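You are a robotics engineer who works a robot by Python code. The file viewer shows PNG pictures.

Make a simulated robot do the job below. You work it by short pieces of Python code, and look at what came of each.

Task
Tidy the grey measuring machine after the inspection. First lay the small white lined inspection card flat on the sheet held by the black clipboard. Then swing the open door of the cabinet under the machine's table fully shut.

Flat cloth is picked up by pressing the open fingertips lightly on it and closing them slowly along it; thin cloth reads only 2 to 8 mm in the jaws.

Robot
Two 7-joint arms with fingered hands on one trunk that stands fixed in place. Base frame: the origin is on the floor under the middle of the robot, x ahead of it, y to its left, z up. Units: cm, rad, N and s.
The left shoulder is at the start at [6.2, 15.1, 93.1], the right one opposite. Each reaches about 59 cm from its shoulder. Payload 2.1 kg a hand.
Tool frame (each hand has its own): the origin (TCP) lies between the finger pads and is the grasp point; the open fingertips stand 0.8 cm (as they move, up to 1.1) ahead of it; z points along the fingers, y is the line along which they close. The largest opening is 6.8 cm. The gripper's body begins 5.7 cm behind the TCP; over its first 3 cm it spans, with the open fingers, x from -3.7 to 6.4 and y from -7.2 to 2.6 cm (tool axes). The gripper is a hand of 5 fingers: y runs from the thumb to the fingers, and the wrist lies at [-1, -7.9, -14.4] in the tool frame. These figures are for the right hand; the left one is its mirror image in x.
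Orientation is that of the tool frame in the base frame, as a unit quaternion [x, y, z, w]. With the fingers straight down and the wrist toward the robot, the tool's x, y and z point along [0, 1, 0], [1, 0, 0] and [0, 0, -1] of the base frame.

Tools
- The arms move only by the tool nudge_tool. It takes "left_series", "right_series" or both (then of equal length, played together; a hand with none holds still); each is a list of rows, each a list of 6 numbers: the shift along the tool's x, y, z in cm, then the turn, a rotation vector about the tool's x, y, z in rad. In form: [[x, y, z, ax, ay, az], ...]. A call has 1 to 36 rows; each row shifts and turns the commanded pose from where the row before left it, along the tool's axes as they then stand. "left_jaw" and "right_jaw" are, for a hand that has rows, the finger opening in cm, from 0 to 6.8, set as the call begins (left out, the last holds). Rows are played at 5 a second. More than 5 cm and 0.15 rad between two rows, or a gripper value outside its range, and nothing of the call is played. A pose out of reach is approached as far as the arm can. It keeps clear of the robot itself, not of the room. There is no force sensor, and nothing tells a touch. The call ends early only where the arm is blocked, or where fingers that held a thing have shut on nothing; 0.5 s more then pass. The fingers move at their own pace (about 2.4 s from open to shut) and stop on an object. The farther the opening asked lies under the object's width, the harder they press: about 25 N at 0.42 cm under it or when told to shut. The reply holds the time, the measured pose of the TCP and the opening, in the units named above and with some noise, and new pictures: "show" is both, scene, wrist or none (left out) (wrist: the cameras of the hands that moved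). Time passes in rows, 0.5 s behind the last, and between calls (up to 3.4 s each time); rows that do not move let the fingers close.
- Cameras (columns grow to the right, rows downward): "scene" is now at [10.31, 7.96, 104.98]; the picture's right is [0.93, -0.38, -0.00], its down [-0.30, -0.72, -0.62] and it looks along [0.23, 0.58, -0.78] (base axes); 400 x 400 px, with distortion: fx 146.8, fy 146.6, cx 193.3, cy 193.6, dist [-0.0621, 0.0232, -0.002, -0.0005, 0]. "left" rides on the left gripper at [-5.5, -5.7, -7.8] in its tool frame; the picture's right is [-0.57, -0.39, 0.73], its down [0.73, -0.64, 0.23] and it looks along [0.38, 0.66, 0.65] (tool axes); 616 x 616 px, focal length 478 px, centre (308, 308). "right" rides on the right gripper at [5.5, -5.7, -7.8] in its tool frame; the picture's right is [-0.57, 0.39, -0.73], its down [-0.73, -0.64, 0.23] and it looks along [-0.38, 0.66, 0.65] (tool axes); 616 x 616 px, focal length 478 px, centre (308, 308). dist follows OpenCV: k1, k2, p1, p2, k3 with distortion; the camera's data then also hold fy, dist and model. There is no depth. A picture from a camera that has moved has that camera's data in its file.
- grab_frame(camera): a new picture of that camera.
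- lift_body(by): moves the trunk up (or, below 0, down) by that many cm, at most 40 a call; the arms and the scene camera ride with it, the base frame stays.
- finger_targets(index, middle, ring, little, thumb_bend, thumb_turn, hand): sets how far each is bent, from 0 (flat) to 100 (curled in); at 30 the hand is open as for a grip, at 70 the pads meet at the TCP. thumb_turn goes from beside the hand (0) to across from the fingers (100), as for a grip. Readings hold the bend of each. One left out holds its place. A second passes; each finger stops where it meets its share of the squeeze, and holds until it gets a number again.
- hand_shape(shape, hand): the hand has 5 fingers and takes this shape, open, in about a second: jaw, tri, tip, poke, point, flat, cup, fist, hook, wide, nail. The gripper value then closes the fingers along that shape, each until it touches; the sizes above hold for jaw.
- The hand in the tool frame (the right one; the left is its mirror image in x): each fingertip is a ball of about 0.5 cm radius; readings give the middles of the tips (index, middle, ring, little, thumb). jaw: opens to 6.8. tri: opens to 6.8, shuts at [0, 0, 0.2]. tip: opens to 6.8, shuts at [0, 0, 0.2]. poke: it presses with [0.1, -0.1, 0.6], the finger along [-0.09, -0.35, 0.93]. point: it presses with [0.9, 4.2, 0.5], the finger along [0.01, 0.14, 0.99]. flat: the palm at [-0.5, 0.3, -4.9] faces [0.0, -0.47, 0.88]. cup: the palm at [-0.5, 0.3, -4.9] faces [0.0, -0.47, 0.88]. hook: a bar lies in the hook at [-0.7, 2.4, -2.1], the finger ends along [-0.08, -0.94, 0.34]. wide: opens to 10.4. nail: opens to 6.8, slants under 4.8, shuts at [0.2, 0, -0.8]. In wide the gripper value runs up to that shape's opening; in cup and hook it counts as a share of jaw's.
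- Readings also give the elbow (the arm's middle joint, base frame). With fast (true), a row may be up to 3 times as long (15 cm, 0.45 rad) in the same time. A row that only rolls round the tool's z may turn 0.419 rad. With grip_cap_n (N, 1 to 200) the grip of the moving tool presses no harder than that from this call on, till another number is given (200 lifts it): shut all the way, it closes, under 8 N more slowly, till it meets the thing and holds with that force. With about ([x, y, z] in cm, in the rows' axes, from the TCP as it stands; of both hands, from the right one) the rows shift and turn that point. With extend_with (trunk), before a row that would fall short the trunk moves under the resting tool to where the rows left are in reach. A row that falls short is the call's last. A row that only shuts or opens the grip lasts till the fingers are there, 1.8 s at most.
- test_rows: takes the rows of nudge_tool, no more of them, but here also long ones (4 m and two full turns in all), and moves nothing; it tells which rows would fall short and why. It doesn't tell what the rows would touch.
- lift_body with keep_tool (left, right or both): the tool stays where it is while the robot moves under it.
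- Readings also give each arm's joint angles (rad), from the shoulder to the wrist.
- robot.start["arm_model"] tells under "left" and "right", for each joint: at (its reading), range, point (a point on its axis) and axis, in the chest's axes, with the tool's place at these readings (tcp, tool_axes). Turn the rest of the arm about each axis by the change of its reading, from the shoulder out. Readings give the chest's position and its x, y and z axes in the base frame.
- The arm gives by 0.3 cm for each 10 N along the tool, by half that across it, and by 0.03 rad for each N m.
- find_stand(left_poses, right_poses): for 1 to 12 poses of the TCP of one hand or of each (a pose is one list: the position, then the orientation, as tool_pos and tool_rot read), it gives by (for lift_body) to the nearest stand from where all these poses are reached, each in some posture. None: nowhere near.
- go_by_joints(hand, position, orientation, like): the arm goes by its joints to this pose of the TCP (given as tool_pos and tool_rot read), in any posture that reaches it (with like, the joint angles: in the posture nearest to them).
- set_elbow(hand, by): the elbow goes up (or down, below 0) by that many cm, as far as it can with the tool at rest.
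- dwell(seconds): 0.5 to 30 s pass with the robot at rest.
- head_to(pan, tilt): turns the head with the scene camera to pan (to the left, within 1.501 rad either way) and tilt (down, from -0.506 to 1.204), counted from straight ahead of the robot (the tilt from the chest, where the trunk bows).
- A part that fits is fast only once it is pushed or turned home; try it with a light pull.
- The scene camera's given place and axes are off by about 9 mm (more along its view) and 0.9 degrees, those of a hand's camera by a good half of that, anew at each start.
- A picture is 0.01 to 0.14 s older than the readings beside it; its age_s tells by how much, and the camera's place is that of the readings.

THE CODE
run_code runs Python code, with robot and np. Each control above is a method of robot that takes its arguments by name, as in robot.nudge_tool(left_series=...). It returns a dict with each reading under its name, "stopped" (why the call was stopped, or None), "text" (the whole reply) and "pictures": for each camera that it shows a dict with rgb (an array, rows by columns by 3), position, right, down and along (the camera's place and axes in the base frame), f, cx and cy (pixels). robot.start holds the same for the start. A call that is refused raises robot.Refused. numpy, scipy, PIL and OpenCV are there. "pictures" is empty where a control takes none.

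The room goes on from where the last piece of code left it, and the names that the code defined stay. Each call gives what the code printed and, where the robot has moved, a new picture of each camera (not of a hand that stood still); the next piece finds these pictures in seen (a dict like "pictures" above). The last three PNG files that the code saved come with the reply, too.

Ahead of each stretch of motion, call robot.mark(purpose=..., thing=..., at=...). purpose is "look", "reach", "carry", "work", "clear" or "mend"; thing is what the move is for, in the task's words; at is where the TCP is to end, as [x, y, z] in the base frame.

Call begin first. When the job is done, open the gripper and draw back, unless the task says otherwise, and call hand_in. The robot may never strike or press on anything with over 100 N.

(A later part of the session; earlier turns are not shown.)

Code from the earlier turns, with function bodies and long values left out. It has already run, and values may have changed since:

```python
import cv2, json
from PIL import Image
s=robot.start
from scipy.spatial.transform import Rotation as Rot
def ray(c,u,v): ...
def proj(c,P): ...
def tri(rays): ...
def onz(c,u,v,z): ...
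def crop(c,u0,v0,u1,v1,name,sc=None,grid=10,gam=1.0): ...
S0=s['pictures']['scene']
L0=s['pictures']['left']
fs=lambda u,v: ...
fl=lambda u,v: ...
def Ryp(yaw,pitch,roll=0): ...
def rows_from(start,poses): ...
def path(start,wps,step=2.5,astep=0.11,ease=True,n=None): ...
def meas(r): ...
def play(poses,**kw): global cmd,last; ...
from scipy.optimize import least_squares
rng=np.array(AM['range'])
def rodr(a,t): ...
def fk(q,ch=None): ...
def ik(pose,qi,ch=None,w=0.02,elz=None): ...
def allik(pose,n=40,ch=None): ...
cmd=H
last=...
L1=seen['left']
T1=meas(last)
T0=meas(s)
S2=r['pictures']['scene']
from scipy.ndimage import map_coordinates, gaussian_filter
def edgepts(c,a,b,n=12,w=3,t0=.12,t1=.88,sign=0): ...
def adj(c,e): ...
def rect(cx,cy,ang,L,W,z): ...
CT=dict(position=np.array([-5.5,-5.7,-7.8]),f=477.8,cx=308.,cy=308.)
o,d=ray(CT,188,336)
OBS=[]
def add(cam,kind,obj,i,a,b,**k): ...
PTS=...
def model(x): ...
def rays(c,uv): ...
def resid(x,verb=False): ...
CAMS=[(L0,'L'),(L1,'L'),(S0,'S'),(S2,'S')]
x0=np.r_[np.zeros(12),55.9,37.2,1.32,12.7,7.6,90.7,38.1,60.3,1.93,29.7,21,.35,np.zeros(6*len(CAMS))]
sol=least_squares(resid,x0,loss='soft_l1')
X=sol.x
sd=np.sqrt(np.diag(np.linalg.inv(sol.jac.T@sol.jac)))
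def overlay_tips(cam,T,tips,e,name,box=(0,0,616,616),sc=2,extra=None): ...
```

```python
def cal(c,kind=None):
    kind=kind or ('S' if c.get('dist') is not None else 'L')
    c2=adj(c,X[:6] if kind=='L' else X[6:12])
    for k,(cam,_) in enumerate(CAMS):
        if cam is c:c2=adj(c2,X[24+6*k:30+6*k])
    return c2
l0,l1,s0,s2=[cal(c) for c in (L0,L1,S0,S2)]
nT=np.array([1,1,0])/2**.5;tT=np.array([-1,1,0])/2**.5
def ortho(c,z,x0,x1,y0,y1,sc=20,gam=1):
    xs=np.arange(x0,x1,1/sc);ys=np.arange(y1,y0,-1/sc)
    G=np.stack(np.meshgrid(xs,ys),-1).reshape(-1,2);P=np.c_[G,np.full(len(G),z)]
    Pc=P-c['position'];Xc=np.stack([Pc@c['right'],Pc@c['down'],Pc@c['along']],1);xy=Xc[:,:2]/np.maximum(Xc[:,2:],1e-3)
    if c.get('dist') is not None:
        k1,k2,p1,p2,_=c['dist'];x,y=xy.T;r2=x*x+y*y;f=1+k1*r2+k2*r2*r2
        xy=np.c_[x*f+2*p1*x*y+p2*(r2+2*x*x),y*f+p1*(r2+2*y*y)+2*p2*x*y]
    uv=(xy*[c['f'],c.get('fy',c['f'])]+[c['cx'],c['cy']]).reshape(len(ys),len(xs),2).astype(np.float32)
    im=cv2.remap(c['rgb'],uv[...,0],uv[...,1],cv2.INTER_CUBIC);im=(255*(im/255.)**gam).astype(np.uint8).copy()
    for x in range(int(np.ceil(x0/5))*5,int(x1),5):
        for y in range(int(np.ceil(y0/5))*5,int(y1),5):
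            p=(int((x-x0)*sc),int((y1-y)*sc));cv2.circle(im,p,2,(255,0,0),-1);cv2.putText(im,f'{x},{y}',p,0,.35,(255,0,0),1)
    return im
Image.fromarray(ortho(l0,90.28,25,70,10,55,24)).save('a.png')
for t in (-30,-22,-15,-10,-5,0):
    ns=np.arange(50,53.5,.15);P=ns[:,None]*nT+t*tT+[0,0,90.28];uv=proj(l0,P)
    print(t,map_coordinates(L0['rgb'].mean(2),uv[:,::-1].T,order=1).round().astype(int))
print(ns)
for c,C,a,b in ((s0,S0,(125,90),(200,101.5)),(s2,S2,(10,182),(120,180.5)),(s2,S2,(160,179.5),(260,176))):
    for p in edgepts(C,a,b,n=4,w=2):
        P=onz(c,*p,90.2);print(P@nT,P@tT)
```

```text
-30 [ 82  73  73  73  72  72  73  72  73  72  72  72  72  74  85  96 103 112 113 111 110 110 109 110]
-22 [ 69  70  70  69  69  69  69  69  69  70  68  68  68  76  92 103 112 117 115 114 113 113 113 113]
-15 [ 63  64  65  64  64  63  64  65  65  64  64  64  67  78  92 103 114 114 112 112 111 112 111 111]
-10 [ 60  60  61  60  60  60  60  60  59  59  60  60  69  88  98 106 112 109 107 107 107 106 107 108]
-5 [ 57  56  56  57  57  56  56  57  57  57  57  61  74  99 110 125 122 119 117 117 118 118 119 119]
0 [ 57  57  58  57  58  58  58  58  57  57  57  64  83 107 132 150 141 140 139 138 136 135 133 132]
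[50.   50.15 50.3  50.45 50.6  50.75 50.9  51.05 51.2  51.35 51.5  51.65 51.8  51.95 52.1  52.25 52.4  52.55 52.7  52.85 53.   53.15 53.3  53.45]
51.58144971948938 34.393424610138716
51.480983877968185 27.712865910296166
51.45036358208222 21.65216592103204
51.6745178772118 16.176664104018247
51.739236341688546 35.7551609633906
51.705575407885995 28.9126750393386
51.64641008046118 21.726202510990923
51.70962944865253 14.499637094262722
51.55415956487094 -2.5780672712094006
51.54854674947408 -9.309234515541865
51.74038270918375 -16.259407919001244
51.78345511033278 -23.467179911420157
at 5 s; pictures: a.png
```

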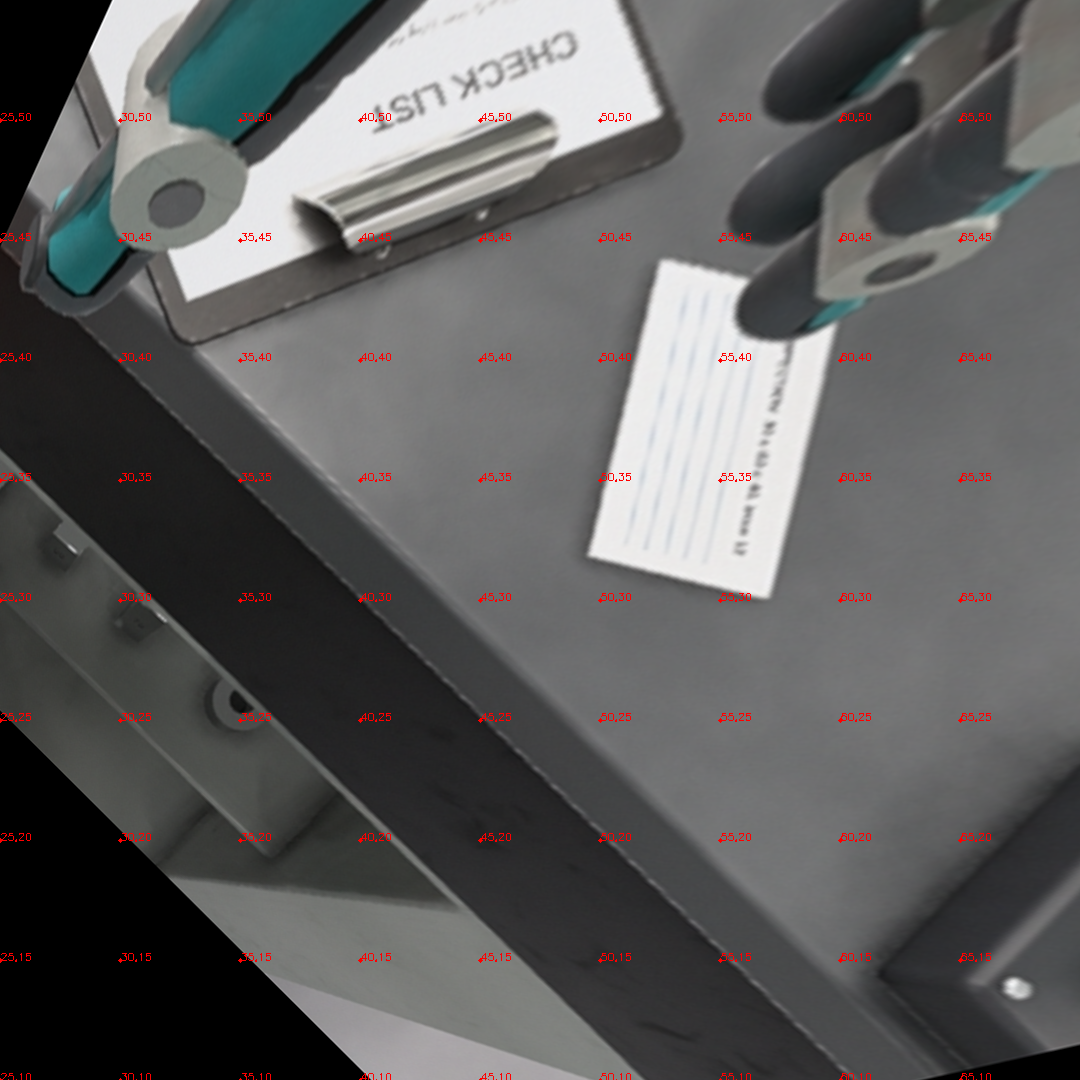

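```python
np.set_printoptions(precision=2)
ZC=90.3
def NT(n,t,z): return n*nT+t*tT+np.array([0,0,z])
tipC=np.array([-0.9,4.45,-0.09])
def tp(P,R,off=None): return (np.array(P,float)-R.apply(tipC if off is None else off),R)
WR=np.array([1,-7.9,-14.4])
def test(poses,start=None,**k):
    r=robot.test_rows(left_series=rows_from(start or cmd,poses),**k);return r['text'].split('\nleft fingertips')[0]
Rd=Ryp(28,66)
hov=tp(NT(64.6,-12.4,94),Rd);prs=tp(NT(64.6,-12.4,90.7),Rd);end=tp(NT(54.5,-12,90.7),Rd)
up=tp(NT(53,-12,94),Rd)
base=[hov,prs,end,up]
print(test(base))
for yaw in (45,30,15,0):
  for pit in (0,12):
    pk=(NT(50.2,-12.8,90.3),Ryp(yaw,pit));pre=(NT(45,-12.8,90.8),Ryp(yaw,pit))
    print(yaw,pit,test(base+path(up,[(NT(45.5,-12.8,93),Ryp(yaw,35)),pre,pk],astep=.14,ease=False)))
```

```text
every row is in reach
45 0 left hand would fall short: row 10, 11, 12, 13, 14, 15 (row 10: joint 2, 6 at its end (1 is at the shoulder); short by 0.3 cm and 0.07 rad; another posture of the arm reaches the last pose; with extend_with the robot looks for a place from which the rows are in reach)
45 12 left hand would fall short: row 11, 12, 13, 14 (row 11: joint 2, 6 at its end (1 is at the shoulder); short by 1.2 cm and 0.175 rad; another posture of the arm reaches the last pose; with extend_with the robot looks for a place from which the rows are in reach)
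30 0 left hand would fall short: row 13 (row 13: joint 1, 6 at its end (1 is at the shoulder); short by 0.3 cm and 0.052 rad; another posture of the arm reaches the last pose; with extend_with the robot looks for a place from which the rows are in reach)
30 12 every row is in reach
15 0 every row is in reach
15 12 every row is in reach
0 0 every row is in reach
0 12 every row is in reach
at 5 s; pictures: scene
```

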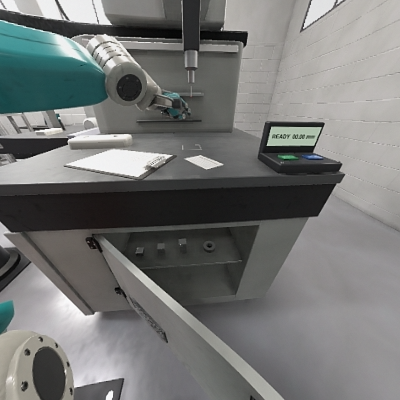

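```python
def swivel_scan(pose,qi,zs):
    out=[]
    for z in zs:
        def f(q):
            p,R,pts,_=fk(q)
            return np.r_[p-pose[0],20*(Rot.from_matrix(R)*pose[1].inv()).as_rotvec(),.05*(pts[3][2]-z)]
        r=least_squares(f,np.clip(qi,rng[:,0]+1e-3,rng[:,1]-1e-3),bounds=(rng[:,0]-[0,0,0,0,0,1,0],rng[:,1]));qi=r.x
        out.append((r.x,fk(r.x)[2][3],np.linalg.norm(r.fun[:6])))
    return out
for yaw,pit in ((15,0),(25,0),(35,0),(45,0),(35,8),(45,8)):
    for n in (46,50.2):
        P=(NT(n,-12.8,90.3),Ryp(yaw,pit))
        for q,el,e in swivel_scan(P,np.array([-.9,2.1,1.2,1.8,-.7,-1.8,1.6]),[95,102,108]):
            print(yaw,pit,n,q,el,round(e,2))
```

```text
15 0 46 [-1.06  2.08  0.61  2.14 -0.9  -1.79  2.22] [17.92 33.47 95.  ] 0.0
15 0 46 [-0.8   2.57  0.09  2.14 -0.45 -2.14  2.68] [ 22.8   26.79 101.21] 0.0
15 0 46 [-0.8   2.57  0.08  2.14 -0.45 -2.14  2.68] [ 22.79  26.79 101.23] 0.02
15 0 50.2 [-1.06  2.07  0.63  1.94 -0.87 -1.65  2.37] [17.87 33.5  95.  ] 0.0
15 0 50.2 [-0.81  2.57  0.03  1.94 -0.41 -1.99  2.83] [ 22.84  26.89 100.97] 0.0
15 0 50.2 [-0.81  2.57  0.03  1.94 -0.41 -1.99  2.83] [ 22.83  26.89 100.99] 0.02
25 0 46 [-1.11  2.19  0.68  2.13 -0.76 -1.98  2.09] [19.98 31.96 95.  ] 0.0
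25 0 46 [-0.86  2.57  0.23  2.13 -0.32 -2.21  2.53] [ 23.39  26.48 100.36] 0.01
25 0 46 [-0.86  2.57  0.23  2.13 -0.32 -2.21  2.53] [ 23.38  26.48 100.38] 0.02
25 0 50.2 [-1.1   2.16  0.68  1.94 -0.73 -1.81  2.23] [19.6  32.27 95.  ] 0.0
25 0 50.2 [-0.85  2.57  0.16  1.94 -0.28 -2.04  2.66] [ 23.29  26.62 100.36] 0.0
25 0 50.2 [-0.85  2.57  0.16  1.94 -0.28 -2.04  2.66] [ 23.29  26.62 100.38] 0.02
35 0 46 [-1.15  2.3   0.73  2.08 -0.63 -2.15  2.  ] [21.91 30.16 95.  ] 0.0
35 0 46 [-0.94  2.57  0.39  2.08 -0.23 -2.29  2.37] [24.02 26.17 99.21] 0.01
35 0 46 [-0.93  2.57  0.39  2.09 -0.23 -2.29  2.37] [24.01 26.17 99.23] 0.03
35 0 50.2 [-1.14  2.27  0.73  1.9  -0.59 -1.97  2.12] [21.39 30.69 95.  ] 0.0
35 0 50.2 [-0.92  2.57  0.31  1.9  -0.18 -2.11  2.5 ] [23.86 26.32 99.41] 0.01
35 0 50.2 [-0.92  2.57  0.31  1.9  -0.18 -2.11  2.5 ] [23.85 26.32 99.43] 0.03
45 0 46 [-1.15  2.44  0.74  2.   -0.45 -2.3   1.97] [23.72 27.93 95.41] 0.0
45 0 46 [-1.03  2.57  0.55  2.   -0.19 -2.36  2.2 ] [24.63 25.85 97.74] 0.01
45 0 46 [-1.03  2.57  0.55  2.   -0.19 -2.36  2.2 ] [24.62 25.86 97.77] 0.04
45 0 50.2 [-1.15  2.4   0.73  1.82 -0.41 -2.11  2.07] [23.19 28.65 95.27] 0.0
45 0 50.2 [-1.    2.57  0.47  1.83 -0.12 -2.17  2.33] [24.45 26.01 98.08] 0.01
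45 0 50.2 [-1.    2.57  0.47  1.83 -0.12 -2.17  2.33] [24.45 26.01 98.11] 0.03
35 8 46 [-1.15  2.23  0.84  2.18 -0.53 -2.06  1.93] [20.92 31.13 95.  ] 0.0
35 8 46 [-0.84  2.57  0.38  2.18 -0.08 -2.19  2.42] [ 23.33  26.18 100.96] 0.0
35 8 46 [-0.83  2.57  0.38  2.18 -0.08 -2.19  2.42] [ 23.31  26.18 100.98] 0.02
35 8 50.2 [-1.14  2.19  0.84  2.   -0.51 -1.87  2.03] [20.24 31.75 95.  ] 0.0
35 8 50.2 [-0.81  2.57  0.29  2.   -0.06 -2.    2.51] [ 23.09  26.36 101.22] 0.0
35 8 50.2 [-0.81  2.57  0.29  2.   -0.06 -2.    2.51] [ 23.07  26.36 101.24] 0.02
45 8 46 [-1.15  2.37  0.86  2.09 -0.37 -2.24  1.91] [22.98 28.88 95.45] 0.0
45 8 46 [-0.94  2.57  0.56  2.09 -0.01 -2.29  2.26] [24.17 25.84 99.35] 0.01
45 8 46 [-0.94  2.57  0.55  2.09 -0.01 -2.29  2.26] [24.15 25.85 99.38] 0.03
45 8 50.2 [-1.15  2.32  0.86  1.91 -0.36 -2.04  1.99] [22.28 29.73 95.28] 0.0
45 8 50.2 [-0.91  2.57  0.46  1.91  0.03 -2.09  2.35] [23.9  26.03 99.8 ] 0.01
45 8 50.2 [-0.91  2.57  0.46  1.92  0.03 -2.09  2.36] [23.88 26.03 99.82] 0.03
at 5 s; pictures: none, as the robot has not moved
```

```python
import time
def wp(W,R): return (np.array(W,float)-R.apply(WR),R)
pk=(NT(50.2,-12.8,90.3),Ryp(45,0));pre=(NT(45.5,-12.8,90.8),Ryp(45,0))
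t0=time.time()
for W in [(22,26,92),(24,28,92),(22,28,88),(20,28,92),(24,24,88),(26,28,90),(22,31,94),(18,28,88),(20,24,84)]:
    for yaw,pit in ((5,10),(25,10)):
        v=wp(W,Ryp(yaw,pit))
        print(W,yaw,pit,v[0],round(v[0]@nT,1),test(base+path(up,[v,pre,pk],step=3,astep=.14,ease=False))[:130])
print(time.time()-t0)
```

```text
(22, 26, 92) 5 10 [37.58 26.36 97.28] 45.2 every row is in reach
(22, 26, 92) 25 10 [36.52 31.67 97.28] 48.2 every row is in reach
(24, 28, 92) 5 10 [39.58 28.36 97.28] 48.0 every row is in reach
(24, 28, 92) 25 10 [38.52 33.67 97.28] 51.0 every row is in reach
(22, 28, 88) 5 10 [37.58 28.36 93.28] 46.6 every row is in reach
(22, 28, 88) 25 10 [36.52 33.67 93.28] 49.6 every row is in reach
(20, 28, 92) 5 10 [35.58 28.36 97.28] 45.2 left hand would fall short: row 10 (row 10: joint 4 at its end (1 is at the shoulder); short by 0.6 cm and 0.14 rad; another postu
(20, 28, 92) 25 10 [34.52 33.67 97.28] 48.2 every row is in reach
(24, 24, 88) 5 10 [39.58 24.36 93.28] 45.2 every row is in reach
(24, 24, 88) 25 10 [38.52 29.67 93.28] 48.2 every row is in reach
(26, 28, 90) 5 10 [41.58 28.36 95.28] 49.5 every row is in reach
(26, 28, 90) 25 10 [40.52 33.67 95.28] 52.5 every row is in reach
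(22, 31, 94) 5 10 [37.58 31.36 99.28] 48.7 every row is in reach
(22, 31, 94) 25 10 [36.52 36.67 99.28] 51.7 every row is in reach
(18, 28, 88) 5 10 [33.58 28.36 93.28] 43.8 left hand would fall short: row 8, 9, 10, 11, 12, 13, 14, 15, 16, 17, 18 (row 8: joint 4 at its end (1 is at the shoulder); short 
(18, 28, 88) 25 10 [32.52 33.67 93.28] 46.8 left hand would fall short: row 8, 9, 10, 11, 12, 13, 14, 15, 16 (row 8: joint 4 at its end (1 is at the shoulder); short by 0.7 c
(20, 24, 84) 5 10 [35.58 24.36 89.28] 42.4 left hand would fall short: row 8, 9, 10, 11, 12, 13, 14, 15, 16, 17, 18, 19 (row 8: joint 4 at its end (1 is at the shoulder); sh
(20, 24, 84) 25 10 [34.52 29.67 89.28] 45.4 left hand would fall short: row 7, 8, 9, 10, 11, 12, 13 (row 7: joint 4 at its end (1 is at the shoulder); short by 0.8 cm and 0.0
8.674850463867188
at 5 s; pictures: scene
```

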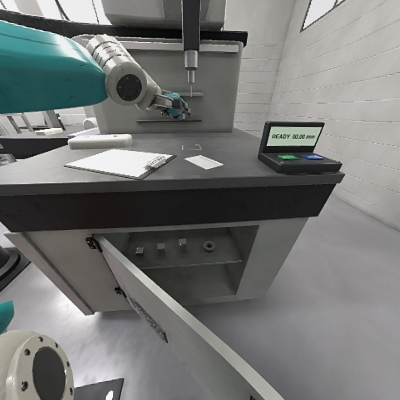

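```python
Rd=Ryp(28,75)
hov=tp(NT(64.7,-12.4,92.3),Rd)
ps=path(cmd,[hov],step=2.5);print(test(ps))
robot.mark(purpose='reach',thing='inspection card',at=tp(NT(64.7,-12.4,90.7),Rd)[0].round(1).tolist())
r=play(ps);print(r['left_fingertips'])
```

```text
every row is in reach
rows 8 stopped None | cmd [50.32 35.77 91.06] meas [50.35 35.74 91.06] err [ 0.03 -0.03 -0.  ] rot err [ 3. -1. -3.] mrad
 elbow [19.25, 29.48, 103.7] q [-0.546, 2.388, 0.452, 1.14, 1.665, -0.696, 0.813] w 0.0 bend [28.0, 100.0, 100.0, 100.0, 98.0, 87.0] chest [4.59, 0.21, 93.44]
[[-0.91, 4.3, 0.05], [0.75, -0.49, -3.77], [1.72, -0.53, -4.11], [2.44, -0.75, -4.38], [-1.24, 2.03, -1.76]]
at 8 s; pictures: scene, left
```

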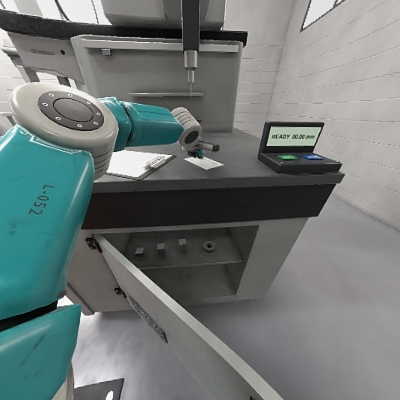

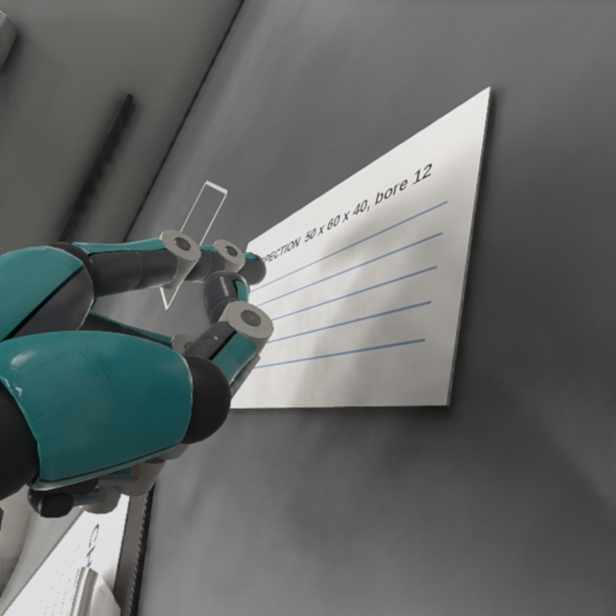

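```python
L2=seen['left'];T2=meas(last)
add(L2,'L','card',0,(447,405),(490,86),w=4);add(L2,'L','card',1,(490,86),(250,241),w=4);add(L2,'L','card',3,(235,407),(447,405),w=4)
CAMS.append((L2,'L'))
PTS['m1'].append((L2,'L',207,182.5));PTS['m2'].append((L2,'L',226,192))
def refit():
    global X
    x0=np.r_[X,np.zeros(24+6*len(CAMS)-len(X))]
    sol=least_squares(resid,x0,loss='soft_l1');X=sol.x
    sd=np.sqrt(np.diag(np.linalg.inv(sol.jac.T@sol.jac)))
    print(np.round(X[:24],3).tolist());print(np.round(sd[:24],3).tolist());print(X[24:].reshape(-1,6)*[1,1,1,1e3,1e3,1e3])
refit()
M=model(X)
overlay_tips(L2,T2,last['left_fingertips'],X[:6],'a.png',(140,160,340,440),4)
crop(L2,410,340,480,420,'b.png')
ct=adj(CT,X[:6])
for uv in ((250,322),(326,529)):
    o,d=ray(ct,*uv)
    for dep in (7.5,8,8.5,9,9.5,10,10.5):
        p=o+d*dep/(d@ct['along']);print(dep,p,(T2[0]+T2[1].apply(p))[2].round(2))
print(T2[0]+T2[1].apply(last['left_fingertips']))
```

```text
[0.845, -0.122, -0.414, -0.002, 0.001, -0.003, -0.326, 0.438, 1.214, 0.008, -0.004, -0.007, 54.816, 37.074, 1.333, 12.803, 7.759, 90.288, 37.022, 59.889, 1.945, 29.871, 21.06, 0.29]
[0.268, 0.221, 0.175, 0.003, 0.002, 0.003, 0.292, 0.288, 0.247, 0.003, 0.004, 0.003, 0.206, 0.233, 0.005, 0.077, 0.053, 0.23, 0.188, 0.365, 0.005, 0.475, 0.135, 0.105]
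[[ 0.    0.01 -0.   -1.14 -0.02 -0.65]
 [ 0.01 -0.01 -0.    0.29  1.    0.13]
 [ 0.   -0.   -0.    0.57  0.12  0.16]
 [-0.    0.    0.   -0.41 -0.21 -0.29]
 [-0.   -0.    0.    0.52 -0.87  0.29]]
7.5 [-2.77 -1.08 -3.3 ] 93.96
8 [-2.54 -0.74 -3.02] 93.78
8.5 [-2.3  -0.39 -2.74] 93.6
9 [-2.07 -0.05 -2.45] 93.41
9.5 [-1.83  0.3  -2.17] 93.23
10 [-1.6   0.64 -1.89] 93.05
10.5 [-1.36  0.98 -1.6 ] 92.86
7.5 [-1.07 -3.63 -1.7 ] 91.75
8 [-0.72 -3.46 -1.31] 91.42
8.5 [-0.37 -3.29 -0.92] 91.09
9 [-0.03 -3.11 -0.53] 90.76
9.5 [ 0.32 -2.94 -0.14] 90.43
10 [ 0.67 -2.76  0.25] 90.1
10.5 [ 1.02 -2.59  0.64] 89.77
[[54.46 36.88 92.13]
 [48.72 35.72 94.57]
 [48.15 36.52 94.89]
 [47.57 37.02 95.1 ]
 [52.26 35.34 93.29]]
at 8 s; pictures: a.png, b.png
```

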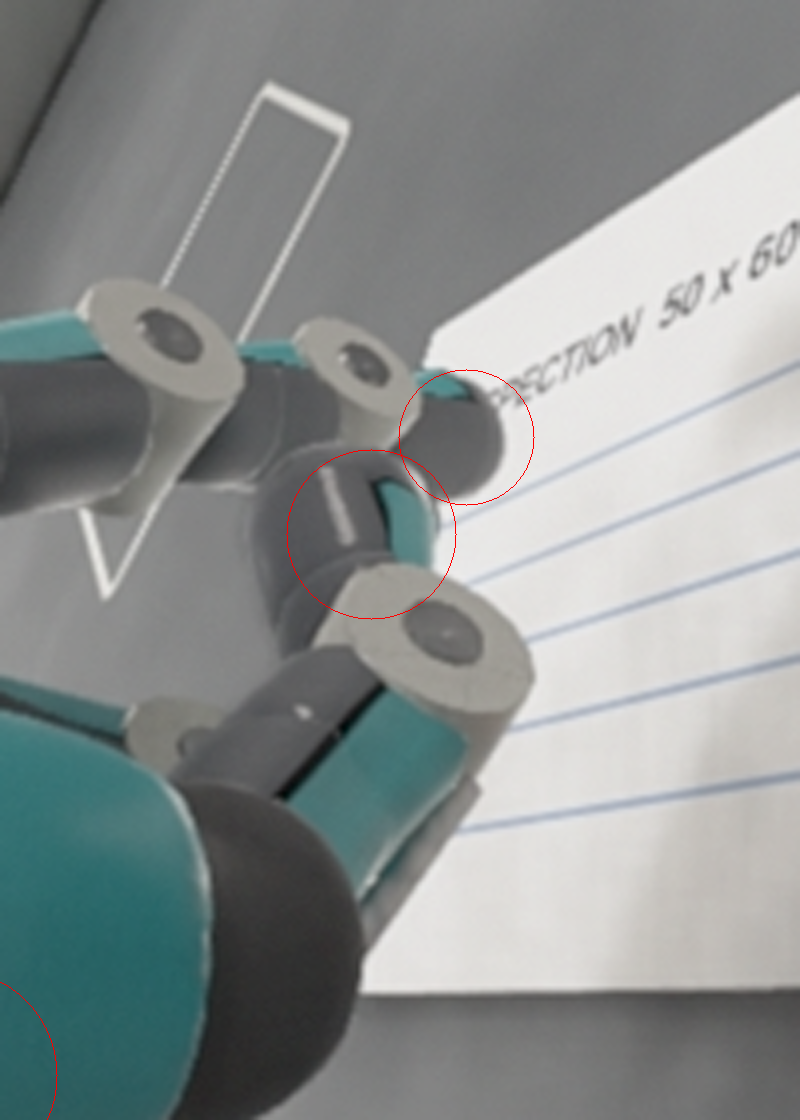

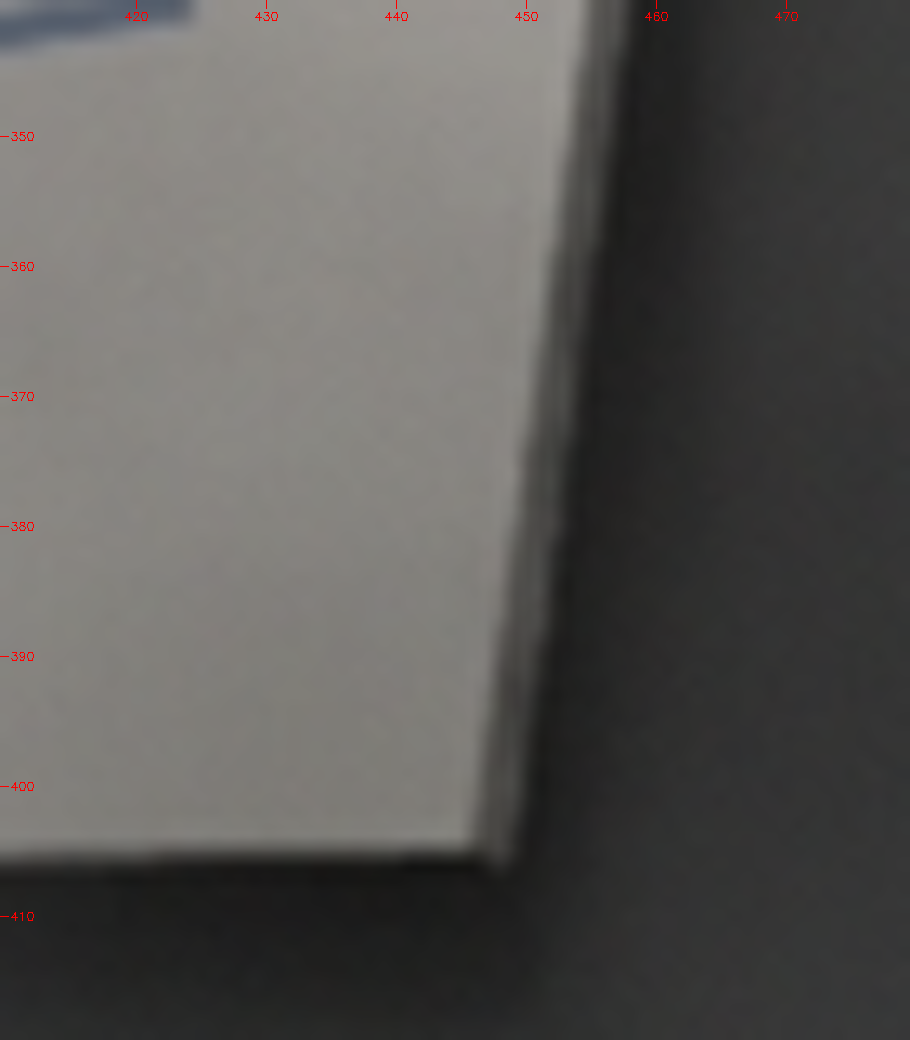

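```python
def down(dz): return (cmd[0]+[0,0,-dz],cmd[1])
r=play([down(.6),down(1.1),down(1.4),down(1.55)])
T=meas(r);print(T[0]+T[1].apply(r['left_fingertips'][0]),r['left_fingertips'][0])
```

```text
rows 4 stopped None | cmd [50.32 35.77 89.51] meas [50.39 35.66 89.49] err [ 0.07 -0.11 -0.02] rot err [ 3. -1. -3.] mrad
 elbow [19.09, 29.71, 103.75] q [-0.564, 2.379, 0.422, 1.178, 1.616, -0.648, 0.883] w 0.0 bend [27.0, 100.0, 100.0, 100.0, 98.0, 87.0] chest [4.59, 0.2, 93.44]
[54.5  36.8  90.56] [-0.91, 4.3, 0.05]
at 9 s; pictures: scene, left
```

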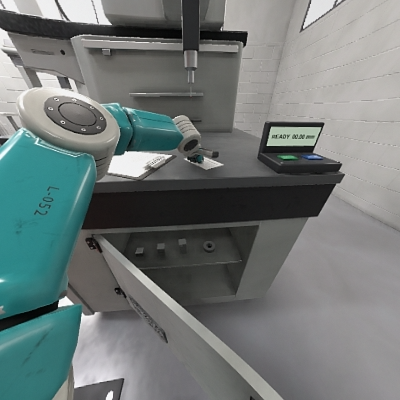

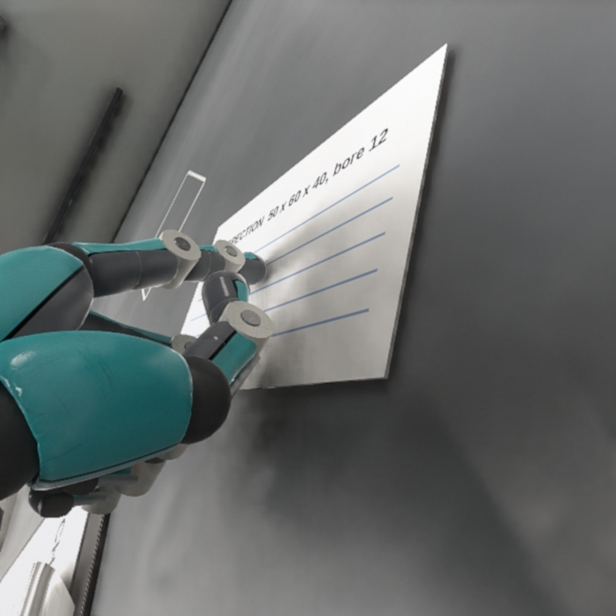

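```python
L3=seen['left'];T3=meas(last)
r=play([down(.25)])
T=meas(r);print(T[0]+T[1].apply(r['left_fingertips'][0]),r['left_fingertips'][0])
```

```text
rows 1 stopped None | cmd [50.32 35.77 89.26] meas [50.37 35.81 89.51] err [0.05 0.04 0.25] rot err [ 1. -7. -6.] mrad
 elbow [19.3, 29.41, 103.42] q [-0.571, 2.379, 0.422, 1.175, 1.613, -0.641, 0.885] w 0.0 bend [27.0, 100.0, 100.0, 100.0, 98.0, 87.0] chest [4.55, 0.18, 93.44]
[54.44 36.94 90.74] [-0.89, 4.31, -0.09]
at 9 s; pictures: scene
```

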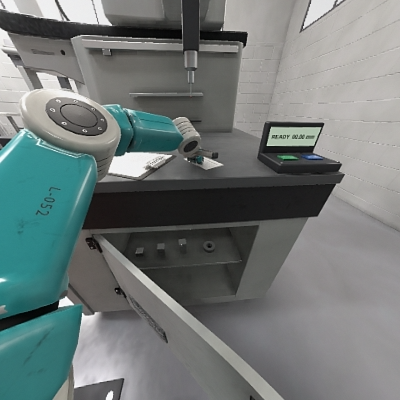

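```python
P0=cmd[0].copy()
robot.mark(purpose='work',thing='inspection card',at=(P0+NT(-10.1,.4,0)).round(1).tolist())
r=play(path(cmd,[(P0+NT(-6.5,.26,.03),Rd)],step=.9))
T=meas(r);print(T[0]+T[1].apply(r['left_fingertips'][0]),r['left_fingertips'][0])
```

```text
rows 10 stopped None | cmd [45.54 31.36 89.29] meas [45.49 31.4  89.45] err [-0.05  0.04  0.16] rot err [-2.  1.  7.] mrad
 elbow [15.0, 31.06, 105.36] q [-0.288, 2.283, 0.354, 1.677, 1.281, -0.82, 1.292] w 6.31 bend [28.0, 100.0, 100.0, 100.0, 98.0, 87.0] chest [4.54, 0.18, 93.4]
[49.43 32.46 90.47] [-0.94, 4.1, 0.04]
at 12 s; pictures: scene, left
```

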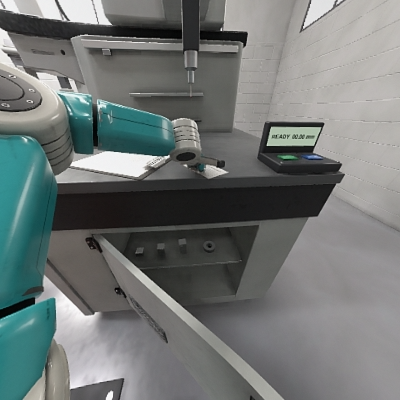

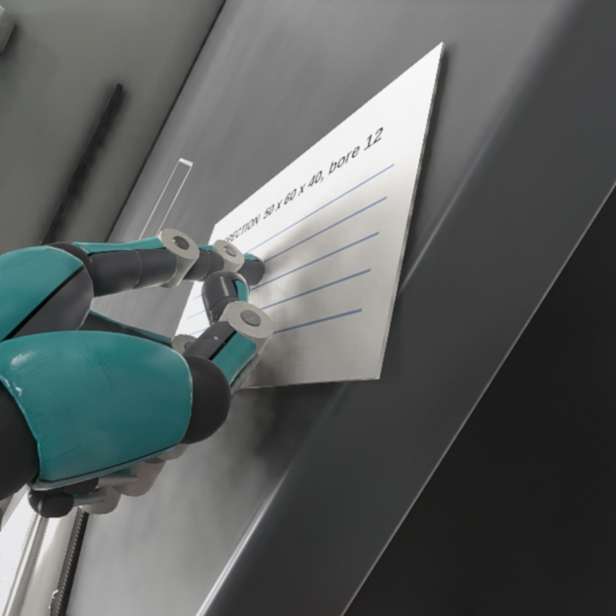

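```python
L4=seen['left'];T4=meas(last)
add(L3,'L','card',0,(385,378),(446,43),w=3,sign=0);add(L3,'L','card',1,(446,43),(222,225),w=4);add(L3,'L','card',3,(245,389),(385,378),w=4)
CAMS.append((L3,'L'));refit()
def fitcard(cam,edges,z,init):
    c=cal(cam);E=[(i,rays(c,edgepts(cam,a,b,w=3))) for i,a,b in edges]
    def f(p):
        Q=rect(p[0],p[1],p[2],X[15],X[16],p[3]);o=[[(p[3]-z)/.05]]
        for i,d in E:
            n=np.cross(Q[i]-c['position'],Q[(i+1)%4]-c['position']);o.append(d@n/np.linalg.norm(n)*c['f'])
        return np.concatenate(o)
    r=least_squares(f,np.r_[init,z]);print('rms',np.sqrt(np.mean(r.fun**2)));return r.x
p=fitcard(L4,[(0,(378,379),(441,42)),(1,(441,42),(217,223)),(3,(245,388),(378,379))],X[17],[50,32.6,1.33])
print(p,np.degrees(p[2]),'n,t',p[:2]@nT[:2],p[:2]@tT[:2],rect(*p[:3],X[15],X[16],p[3])@nT)
l4=cal(L4)
for t in (-25,-20,-17,-11,-10):
    ns=np.arange(51.2,53.2,.1);P=ns[:,None]*nT+t*tT+[0,0,p[3]-.08];uv=proj(l4,P)
    print(t,map_coordinates(L4['rgb'].mean(2),uv[:,::-1].T,order=1).round().astype(int))
print(ns, l4['position'],l4['position']@nT)
# lower edge of the slab from two views
def line_nz(obs):
    A=[];b=[]
    for c,uv in obs:
        for q in uv:
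            o,d=ray(c,*q);dn,dz=d@nT,d[2];m=np.array([-dz,dn])/np.hypot(dn,dz);A.append(m);b.append(m@[o@nT,o[2]])
    x=np.linalg.lstsq(np.array(A),np.array(b),rcond=None)[0];return x,np.array(A)@x-b
print(line_nz([(l4,[(612,186),(343,615)]),(l0,[(421,200),(406,350),(396,500)])]))
Image.fromarray(ortho(l4,p[3]-.05,35,60,18,43,40)).save('a.png')
```

```text
[0.852, -0.159, -0.488, -0.003, 0.001, -0.003, -0.325, 0.483, 1.208, 0.008, -0.004, -0.007, 54.826, 37.054, 1.333, 12.819, 7.778, 90.257, 37.008, 59.881, 1.945, 29.861, 21.084, 0.294]
[0.263, 0.219, 0.17, 0.003, 0.002, 0.003, 0.289, 0.286, 0.247, 0.003, 0.004, 0.003, 0.199, 0.227, 0.004, 0.074, 0.05, 0.23, 0.184, 0.358, 0.005, 0.472, 0.131, 0.104]
[[ 0.    0.01 -0.   -1.27  0.1  -0.77]
 [ 0.01 -0.01 -0.    0.15  0.87  0.24]
 [ 0.    0.   -0.    0.49  0.05  0.14]
 [-0.    0.    0.   -0.33 -0.13 -0.27]
 [ 0.01  0.02  0.03  0.1  -0.61  0.72]
 [-0.01 -0.03 -0.03  0.61 -0.2  -0.38]]
rms 0.7692015755146253
[49.92 32.83  1.35 90.28] 77.30151315125622 n,t 58.513168214976936 -12.08936450828244 [51.02 55.17 66.01 61.85]
-25 [0 0 0 0 0 0 0 0 0 0 0 0 0 0 0 0 0 0 0 0]
-20 [0 0 0 0 0 0 0 0 0 0 0 0 0 0 0 0 0 0 0 0]
-17 [ 69  68  69  69  73  78  85  95  98 104 112 116 118 118 118 118 118 117 118 118]
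-11 [ 57  56  56  57  55  56  59  59  53  48  48  48  46  43  37  35  36  36  43 126]
-10 [53 53 54 56 57 59 60 60 56 52 51 52 50 50 47 46 44 43 40 38]
[51.2 51.3 51.4 51.5 51.6 51.7 51.8 51.9 52.  52.1 52.2 52.3 52.4 52.5 52.6 52.7 52.8 52.9 53.  53.1] [41.43 22.2  95.13] 44.99577227009855
(array([51.29, 87.76]), array([-0.05,  0.08, -0.03, -0.14,  0.14]))
at 12 s; pictures: a.png
```

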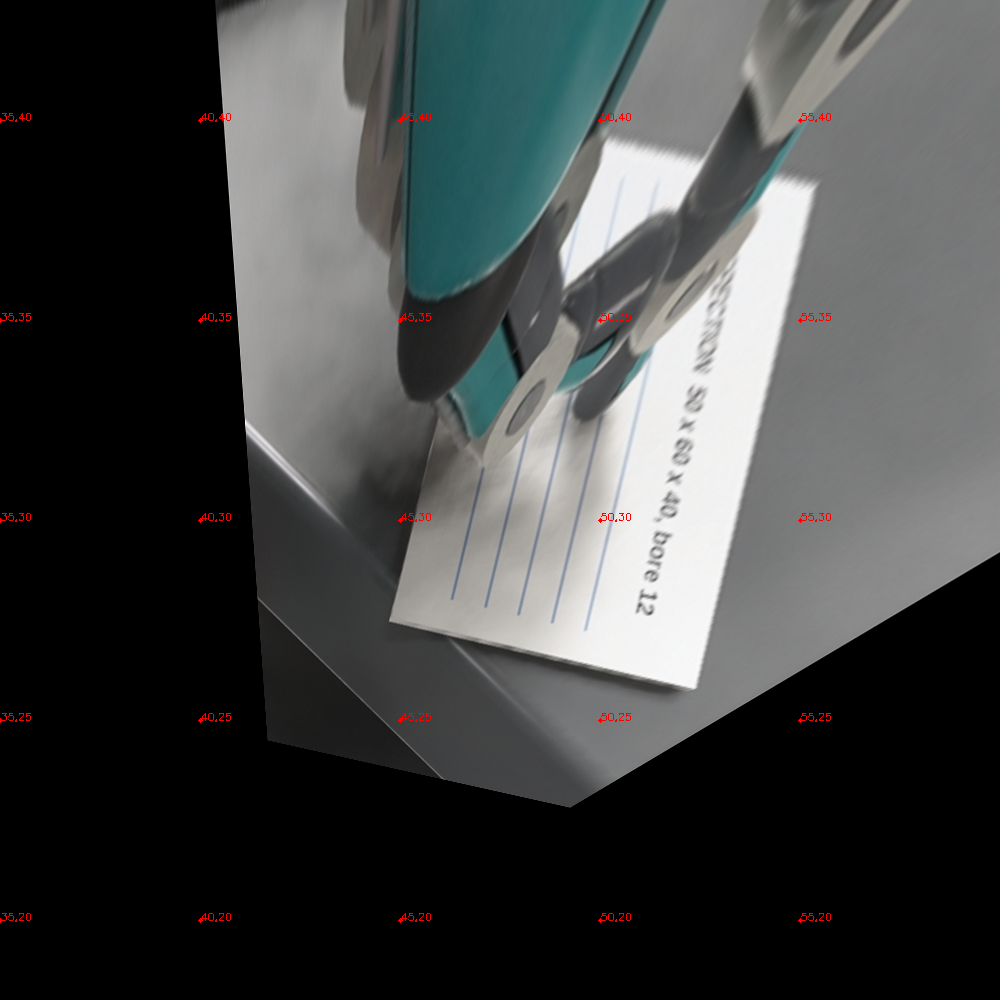

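```python
def seg(a,b,r,n=4): return [np.r_[p,r] for p in np.linspace(a,b,n)]
BODY=seg([1,-7.9,-14.4],[1,-4.6,-10],3.8)+seg([0,-2.5,-7.5],[-.5,.3,-5.5],1.6)+seg([2.3,-2.5,-7.5],[2.5,.3,-5.8],1.5)+seg([-5.3,-6,-7.6],[-5.9,-7,-8.6],1.5,2)+seg([-5.5,-6.5,-8.5],[0,-5,-10],1.2)
def handpts(tips):
    o=list(BODY)
    for t in tips[:4]: o+=seg([t[0],2.0,-3.0],t,.55)
    o+=seg([-.8,-2.2,-5.5],(np.array([-.8,-2.6,-5.5])+tips[4])/2,1.2,3)+seg([-.8,-2.2,-5.5],tips[4],.55,7)
    return np.array(o)
def clear_table(pose,H):
    P=pose[0]+pose[1].apply(H[:,:3]);dn=np.maximum(51.7-P@nT,0);dz=np.maximum(np.maximum(P[:,2]-90.2,72-P[:,2]),0)
    return (np.hypot(dn,dz)-H[:,3]).min()
def clear_card(pose,H,c):
    P=pose[0]+pose[1].apply(H[:,:3])-[c[0],c[1],90.22];u=np.array([np.cos(c[2]),np.sin(c[2]),0]);v=np.array([-u[1],u[0],0])
    return (np.linalg.norm(np.c_[np.maximum(abs(P@u)-6.4,0),np.maximum(abs(P@v)-3.9,0),P[:,2]],axis=1)-H[:,3]).min()
cf=np.r_[p[:2]+NT(-3.9,0,0)[:2],p[2]]
end=(cmd[0]+NT(-3.9,0,0),Rd)
up0=(end[0]+[0,0,1.2],Rd);up=(end[0]+NT(-1.2,.3,3.6),Ryp(26,68))
via=wp((23,26,91),Ryp(18,12));pre=(NT(44,-12.8,90.5),Ryp(55,0))
ps1=path(cmd,[end],step=.9);ps2=path(end,[up0,up,via,pre],step=2.2,astep=.125)
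Hh=handpts(np.array(last['left_fingertips']))
for q in ps2:print(q[0],round(clear_table(q,Hh),1),round(clear_card(q,Hh,cf),1),q[0]+q[1].apply(WR))
print(len(ps1),len(ps2),test(ps1+ps2+[(NT(50.2,-12.8,90.3),Ryp(55,0))]))
```

```text
[42.78 28.6  90.02] 0.3 0.3 [ 32.29  24.15 101.89]
[42.5  28.38 91.59] 2.1 2.0 [ 31.44  23.83 102.9 ]
[41.61 27.97 93.02] 3.9 3.8 [ 29.51  23.24 103.12]
[41.02 28.07 93.65] 4.9 4.9 [ 27.84  23.13 102.18]
[40.44 28.29 94.19] 5.9 5.8 [ 26.37  23.22 101.05]
[39.89 28.58 94.64] 6.7 6.7 [25.1  23.48 99.74]
[39.39 28.92 95.02] 7.5 7.4 [24.08 23.86 98.28]
[38.96 29.26 95.32] 8.1 7.9 [23.32 24.34 96.7 ]
[38.62 29.56 95.53] 8.5 8.2 [22.86 24.86 95.03]
[38.38 29.79 95.67] 8.4 8.4 [22.71 25.38 93.29]
[38.27 29.9  95.73] 8.1 8.3 [22.89 25.88 91.5 ]
[38.3  29.73 95.62] 8.1 7.9 [23.49 24.7  90.5 ]
[38.44 28.97 95.13] 8.2 7.0 [24.43 22.46 89.46]
[38.7  27.72 94.32] 8.3 5.8 [25.66 19.84 88.09]
[39.07 26.1  93.25] 8.4 4.8 [27.16 16.98 86.47]
[39.53 24.24 92.  ] 8.1 4.6 [28.9  14.03 84.68]
[39.95 22.76 90.99] 8.1 4.8 [30.36 11.84 83.27]
[40.16 22.06 90.5 ] 8.1 4.9 [31.09 10.84 82.6 ]
7 18 every row is in reach
at 12 s; pictures: scene
```

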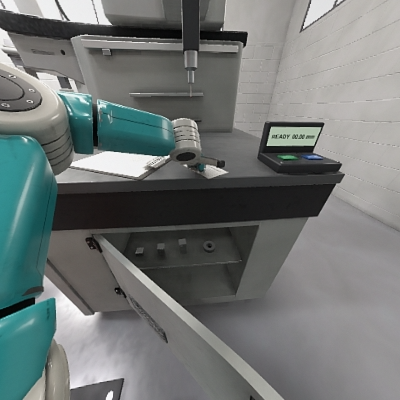

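```python
r=play(ps1,show='wrist');L5=r['pictures']['left']
p5=fitcard(L5,[(0,(378,379),(441,42)),(1,(441,42),(217,223)),(3,(245,388),(378,379))],X[17],cf)
print(p5,np.degrees(p5[2]),'n,t',p5[:2]@nT[:2],p5[:2]@tT[:2],r['left_fingertips'][0])
```

```text
rows 7 stopped None | cmd [42.78 28.6  89.29] meas [42.78 28.5  89.4 ] err [-0.   -0.1   0.11] rot err [-2.  1.  7.] mrad
 elbow [13.28, 31.3, 105.62] q [-0.164, 2.264, 0.332, 1.909, 1.204, -0.932, 1.449] w 6.31 bend [29.0, 100.0, 100.0, 100.0, 98.0, 87.0] chest [4.63, 0.04, 93.51]
rms 1.1361038523259679
[47.31 30.04  1.35 90.3 ] 77.12499023215987 n,t 54.69475052030916 -12.21255120030017 [-0.94, 4.1, 0.04]
at 14 s; pictures: scene, left
```

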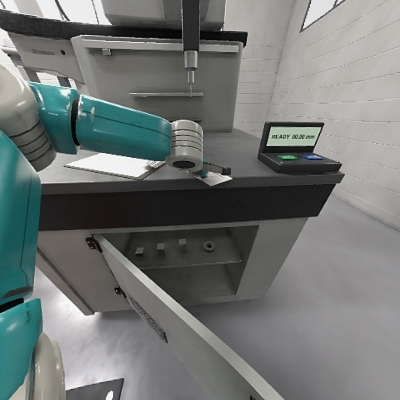

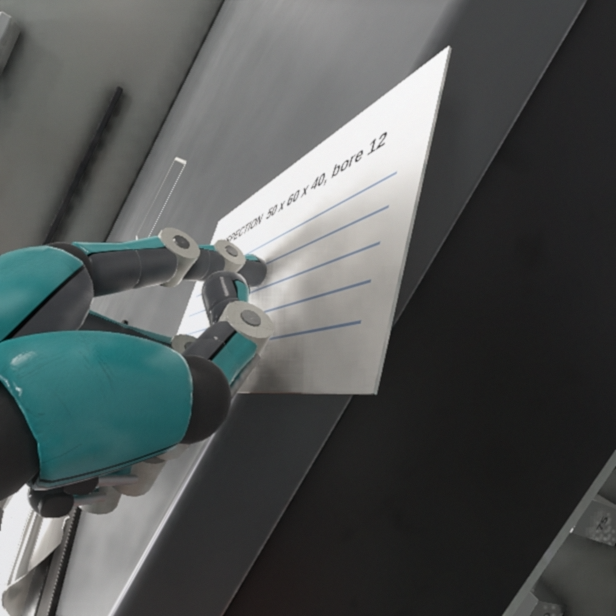

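```python
p5=fitcard(L5,[(0,(375,394),(448,46)),(1,(448,46),(221,220)),(3,(240,393),(375,394))],X[17],cf)
print(p5,np.degrees(p5[2]),'n,t',p5[:2]@nT[:2],p5[:2]@tT[:2],rect(*p5[:3],X[15],X[16],p5[3])@nT)
assert p5[:2]@nT[:2]>54
robot.mark(purpose='reach',thing='inspection card',at=NT(50.1,-12.8,90.2).round(1).tolist())
r=play(ps2)
if not r['stopped']:
    r=robot.hand_shape(shape='tri',hand='left');last=r;print(r['left_bend'],r['left_fingertips'],r['left_gripper_width'])
```

```text
rms 0.5685120024279195
[47.24 29.91  1.31 90.32] 75.10471971380692 n,t 54.553350034176155 -12.257737876579986 [47.06 50.96 62.05 58.15]
rows 18 stopped None | cmd [40.16 22.06 90.5 ] meas [40.15 21.96 90.42] err [-0.01 -0.1  -0.08] rot err [-1.  5. -3.] mrad
 elbow [18.53, 26.11, 78.88] q [0.801, 0.627, -0.874, 2.004, -1.41, -1.698, 1.107] w 0.01 bend [28.0, 100.0, 100.0, 100.0, 98.0, 87.0] chest [4.68, 0.03, 93.52]
[30.0, 32.0, 97.0, 97.0, 32.0, 97.0] [[-0.53, 3.78, 0.22], [0.58, 3.68, 0.31], [1.73, -0.51, -3.76], [2.4, -0.55, -4.2], [-0.09, -3.67, 0.19]] 6.52
at 19 s; pictures: scene, left
```

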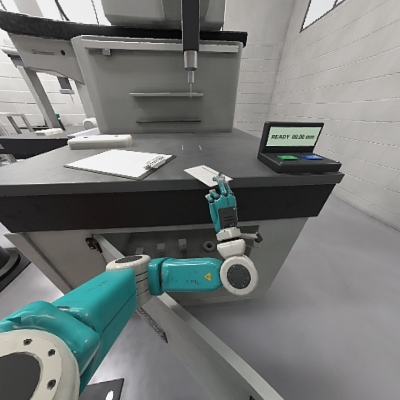

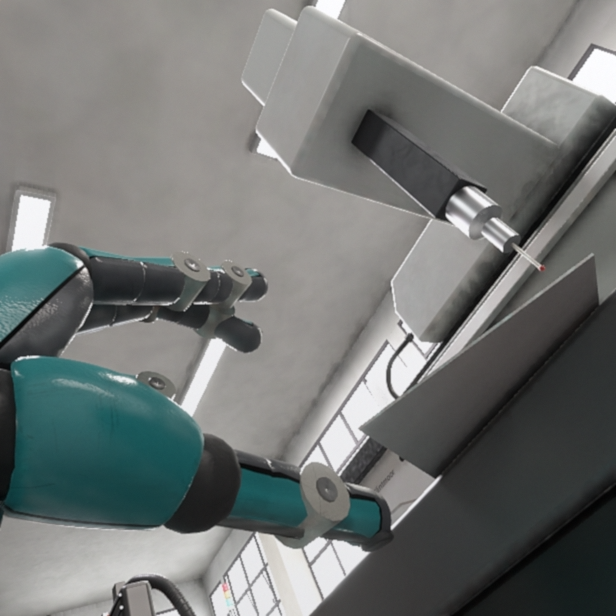

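```python
L6=seen['left'];S6=seen['scene'];T6=meas(last);l6=cal(L6);l5=cal(L5)
print(tri([ray(l6,359.5,427),ray(l5,375,394)]),tri([ray(l6,593,253),ray(l5,448,46)]))
print(rect(*p5[:3],X[15],X[16],p5[3]))
crop(L6,330,230,616,520,'a.png',gam=.7,grid=20)
ct=adj(CT,X[:6])
for uv,x in (((205,396),.15),((188,336),.1)):
    o,d=ray(ct,*uv);print(o+d*(x-o[0])/d[0])
o,d=ray(ct,156,383);print('ring PIP',o+d*(1.3-o[0])/d[0])
print(line_nz([(l4,[(612,186),(343,615)]),(l5,[(585,0),(232,615)]),(l6,[(615,490),(483,615)]),(l0,[(421,200),(406,350),(396,500)])]))
print(line_nz([(l4,[(400,290),(198,612)]),(l6,[(435,481),(322,603)])]))
overlay_tips(L6,T6,last['left_fingertips'],X[:6],'b.png',extra=[rect(*p5[:3],X[15],X[16],p5[3])[[0,1,2,3,0]]])
```

```text
(array([41.59, 24.63, 90.39]), [0.17, 0.17]) (array([48.92, 22.71, 90.49]), [0.04, 0.04])
[[41.84 24.71 90.32]
 [49.35 22.71 90.32]
 [52.65 35.1  90.32]
 [45.13 37.1  90.32]]
[ 0.15  0.11 -2.15]
[ 0.1   1.95 -2.13]
ring PIP [ 1.3   1.47 -2.47]
(array([52.56, 86.2 ]), array([-0.12,  0.04, -0.39,  0.11, -0.19,  0.3 ,  0.07, -0.04,  0.25]))
(array([52.33, 89.95]), array([ 0.07, -0.07, -0.06,  0.06]))
at 19 s; pictures: a.png, b.png
```

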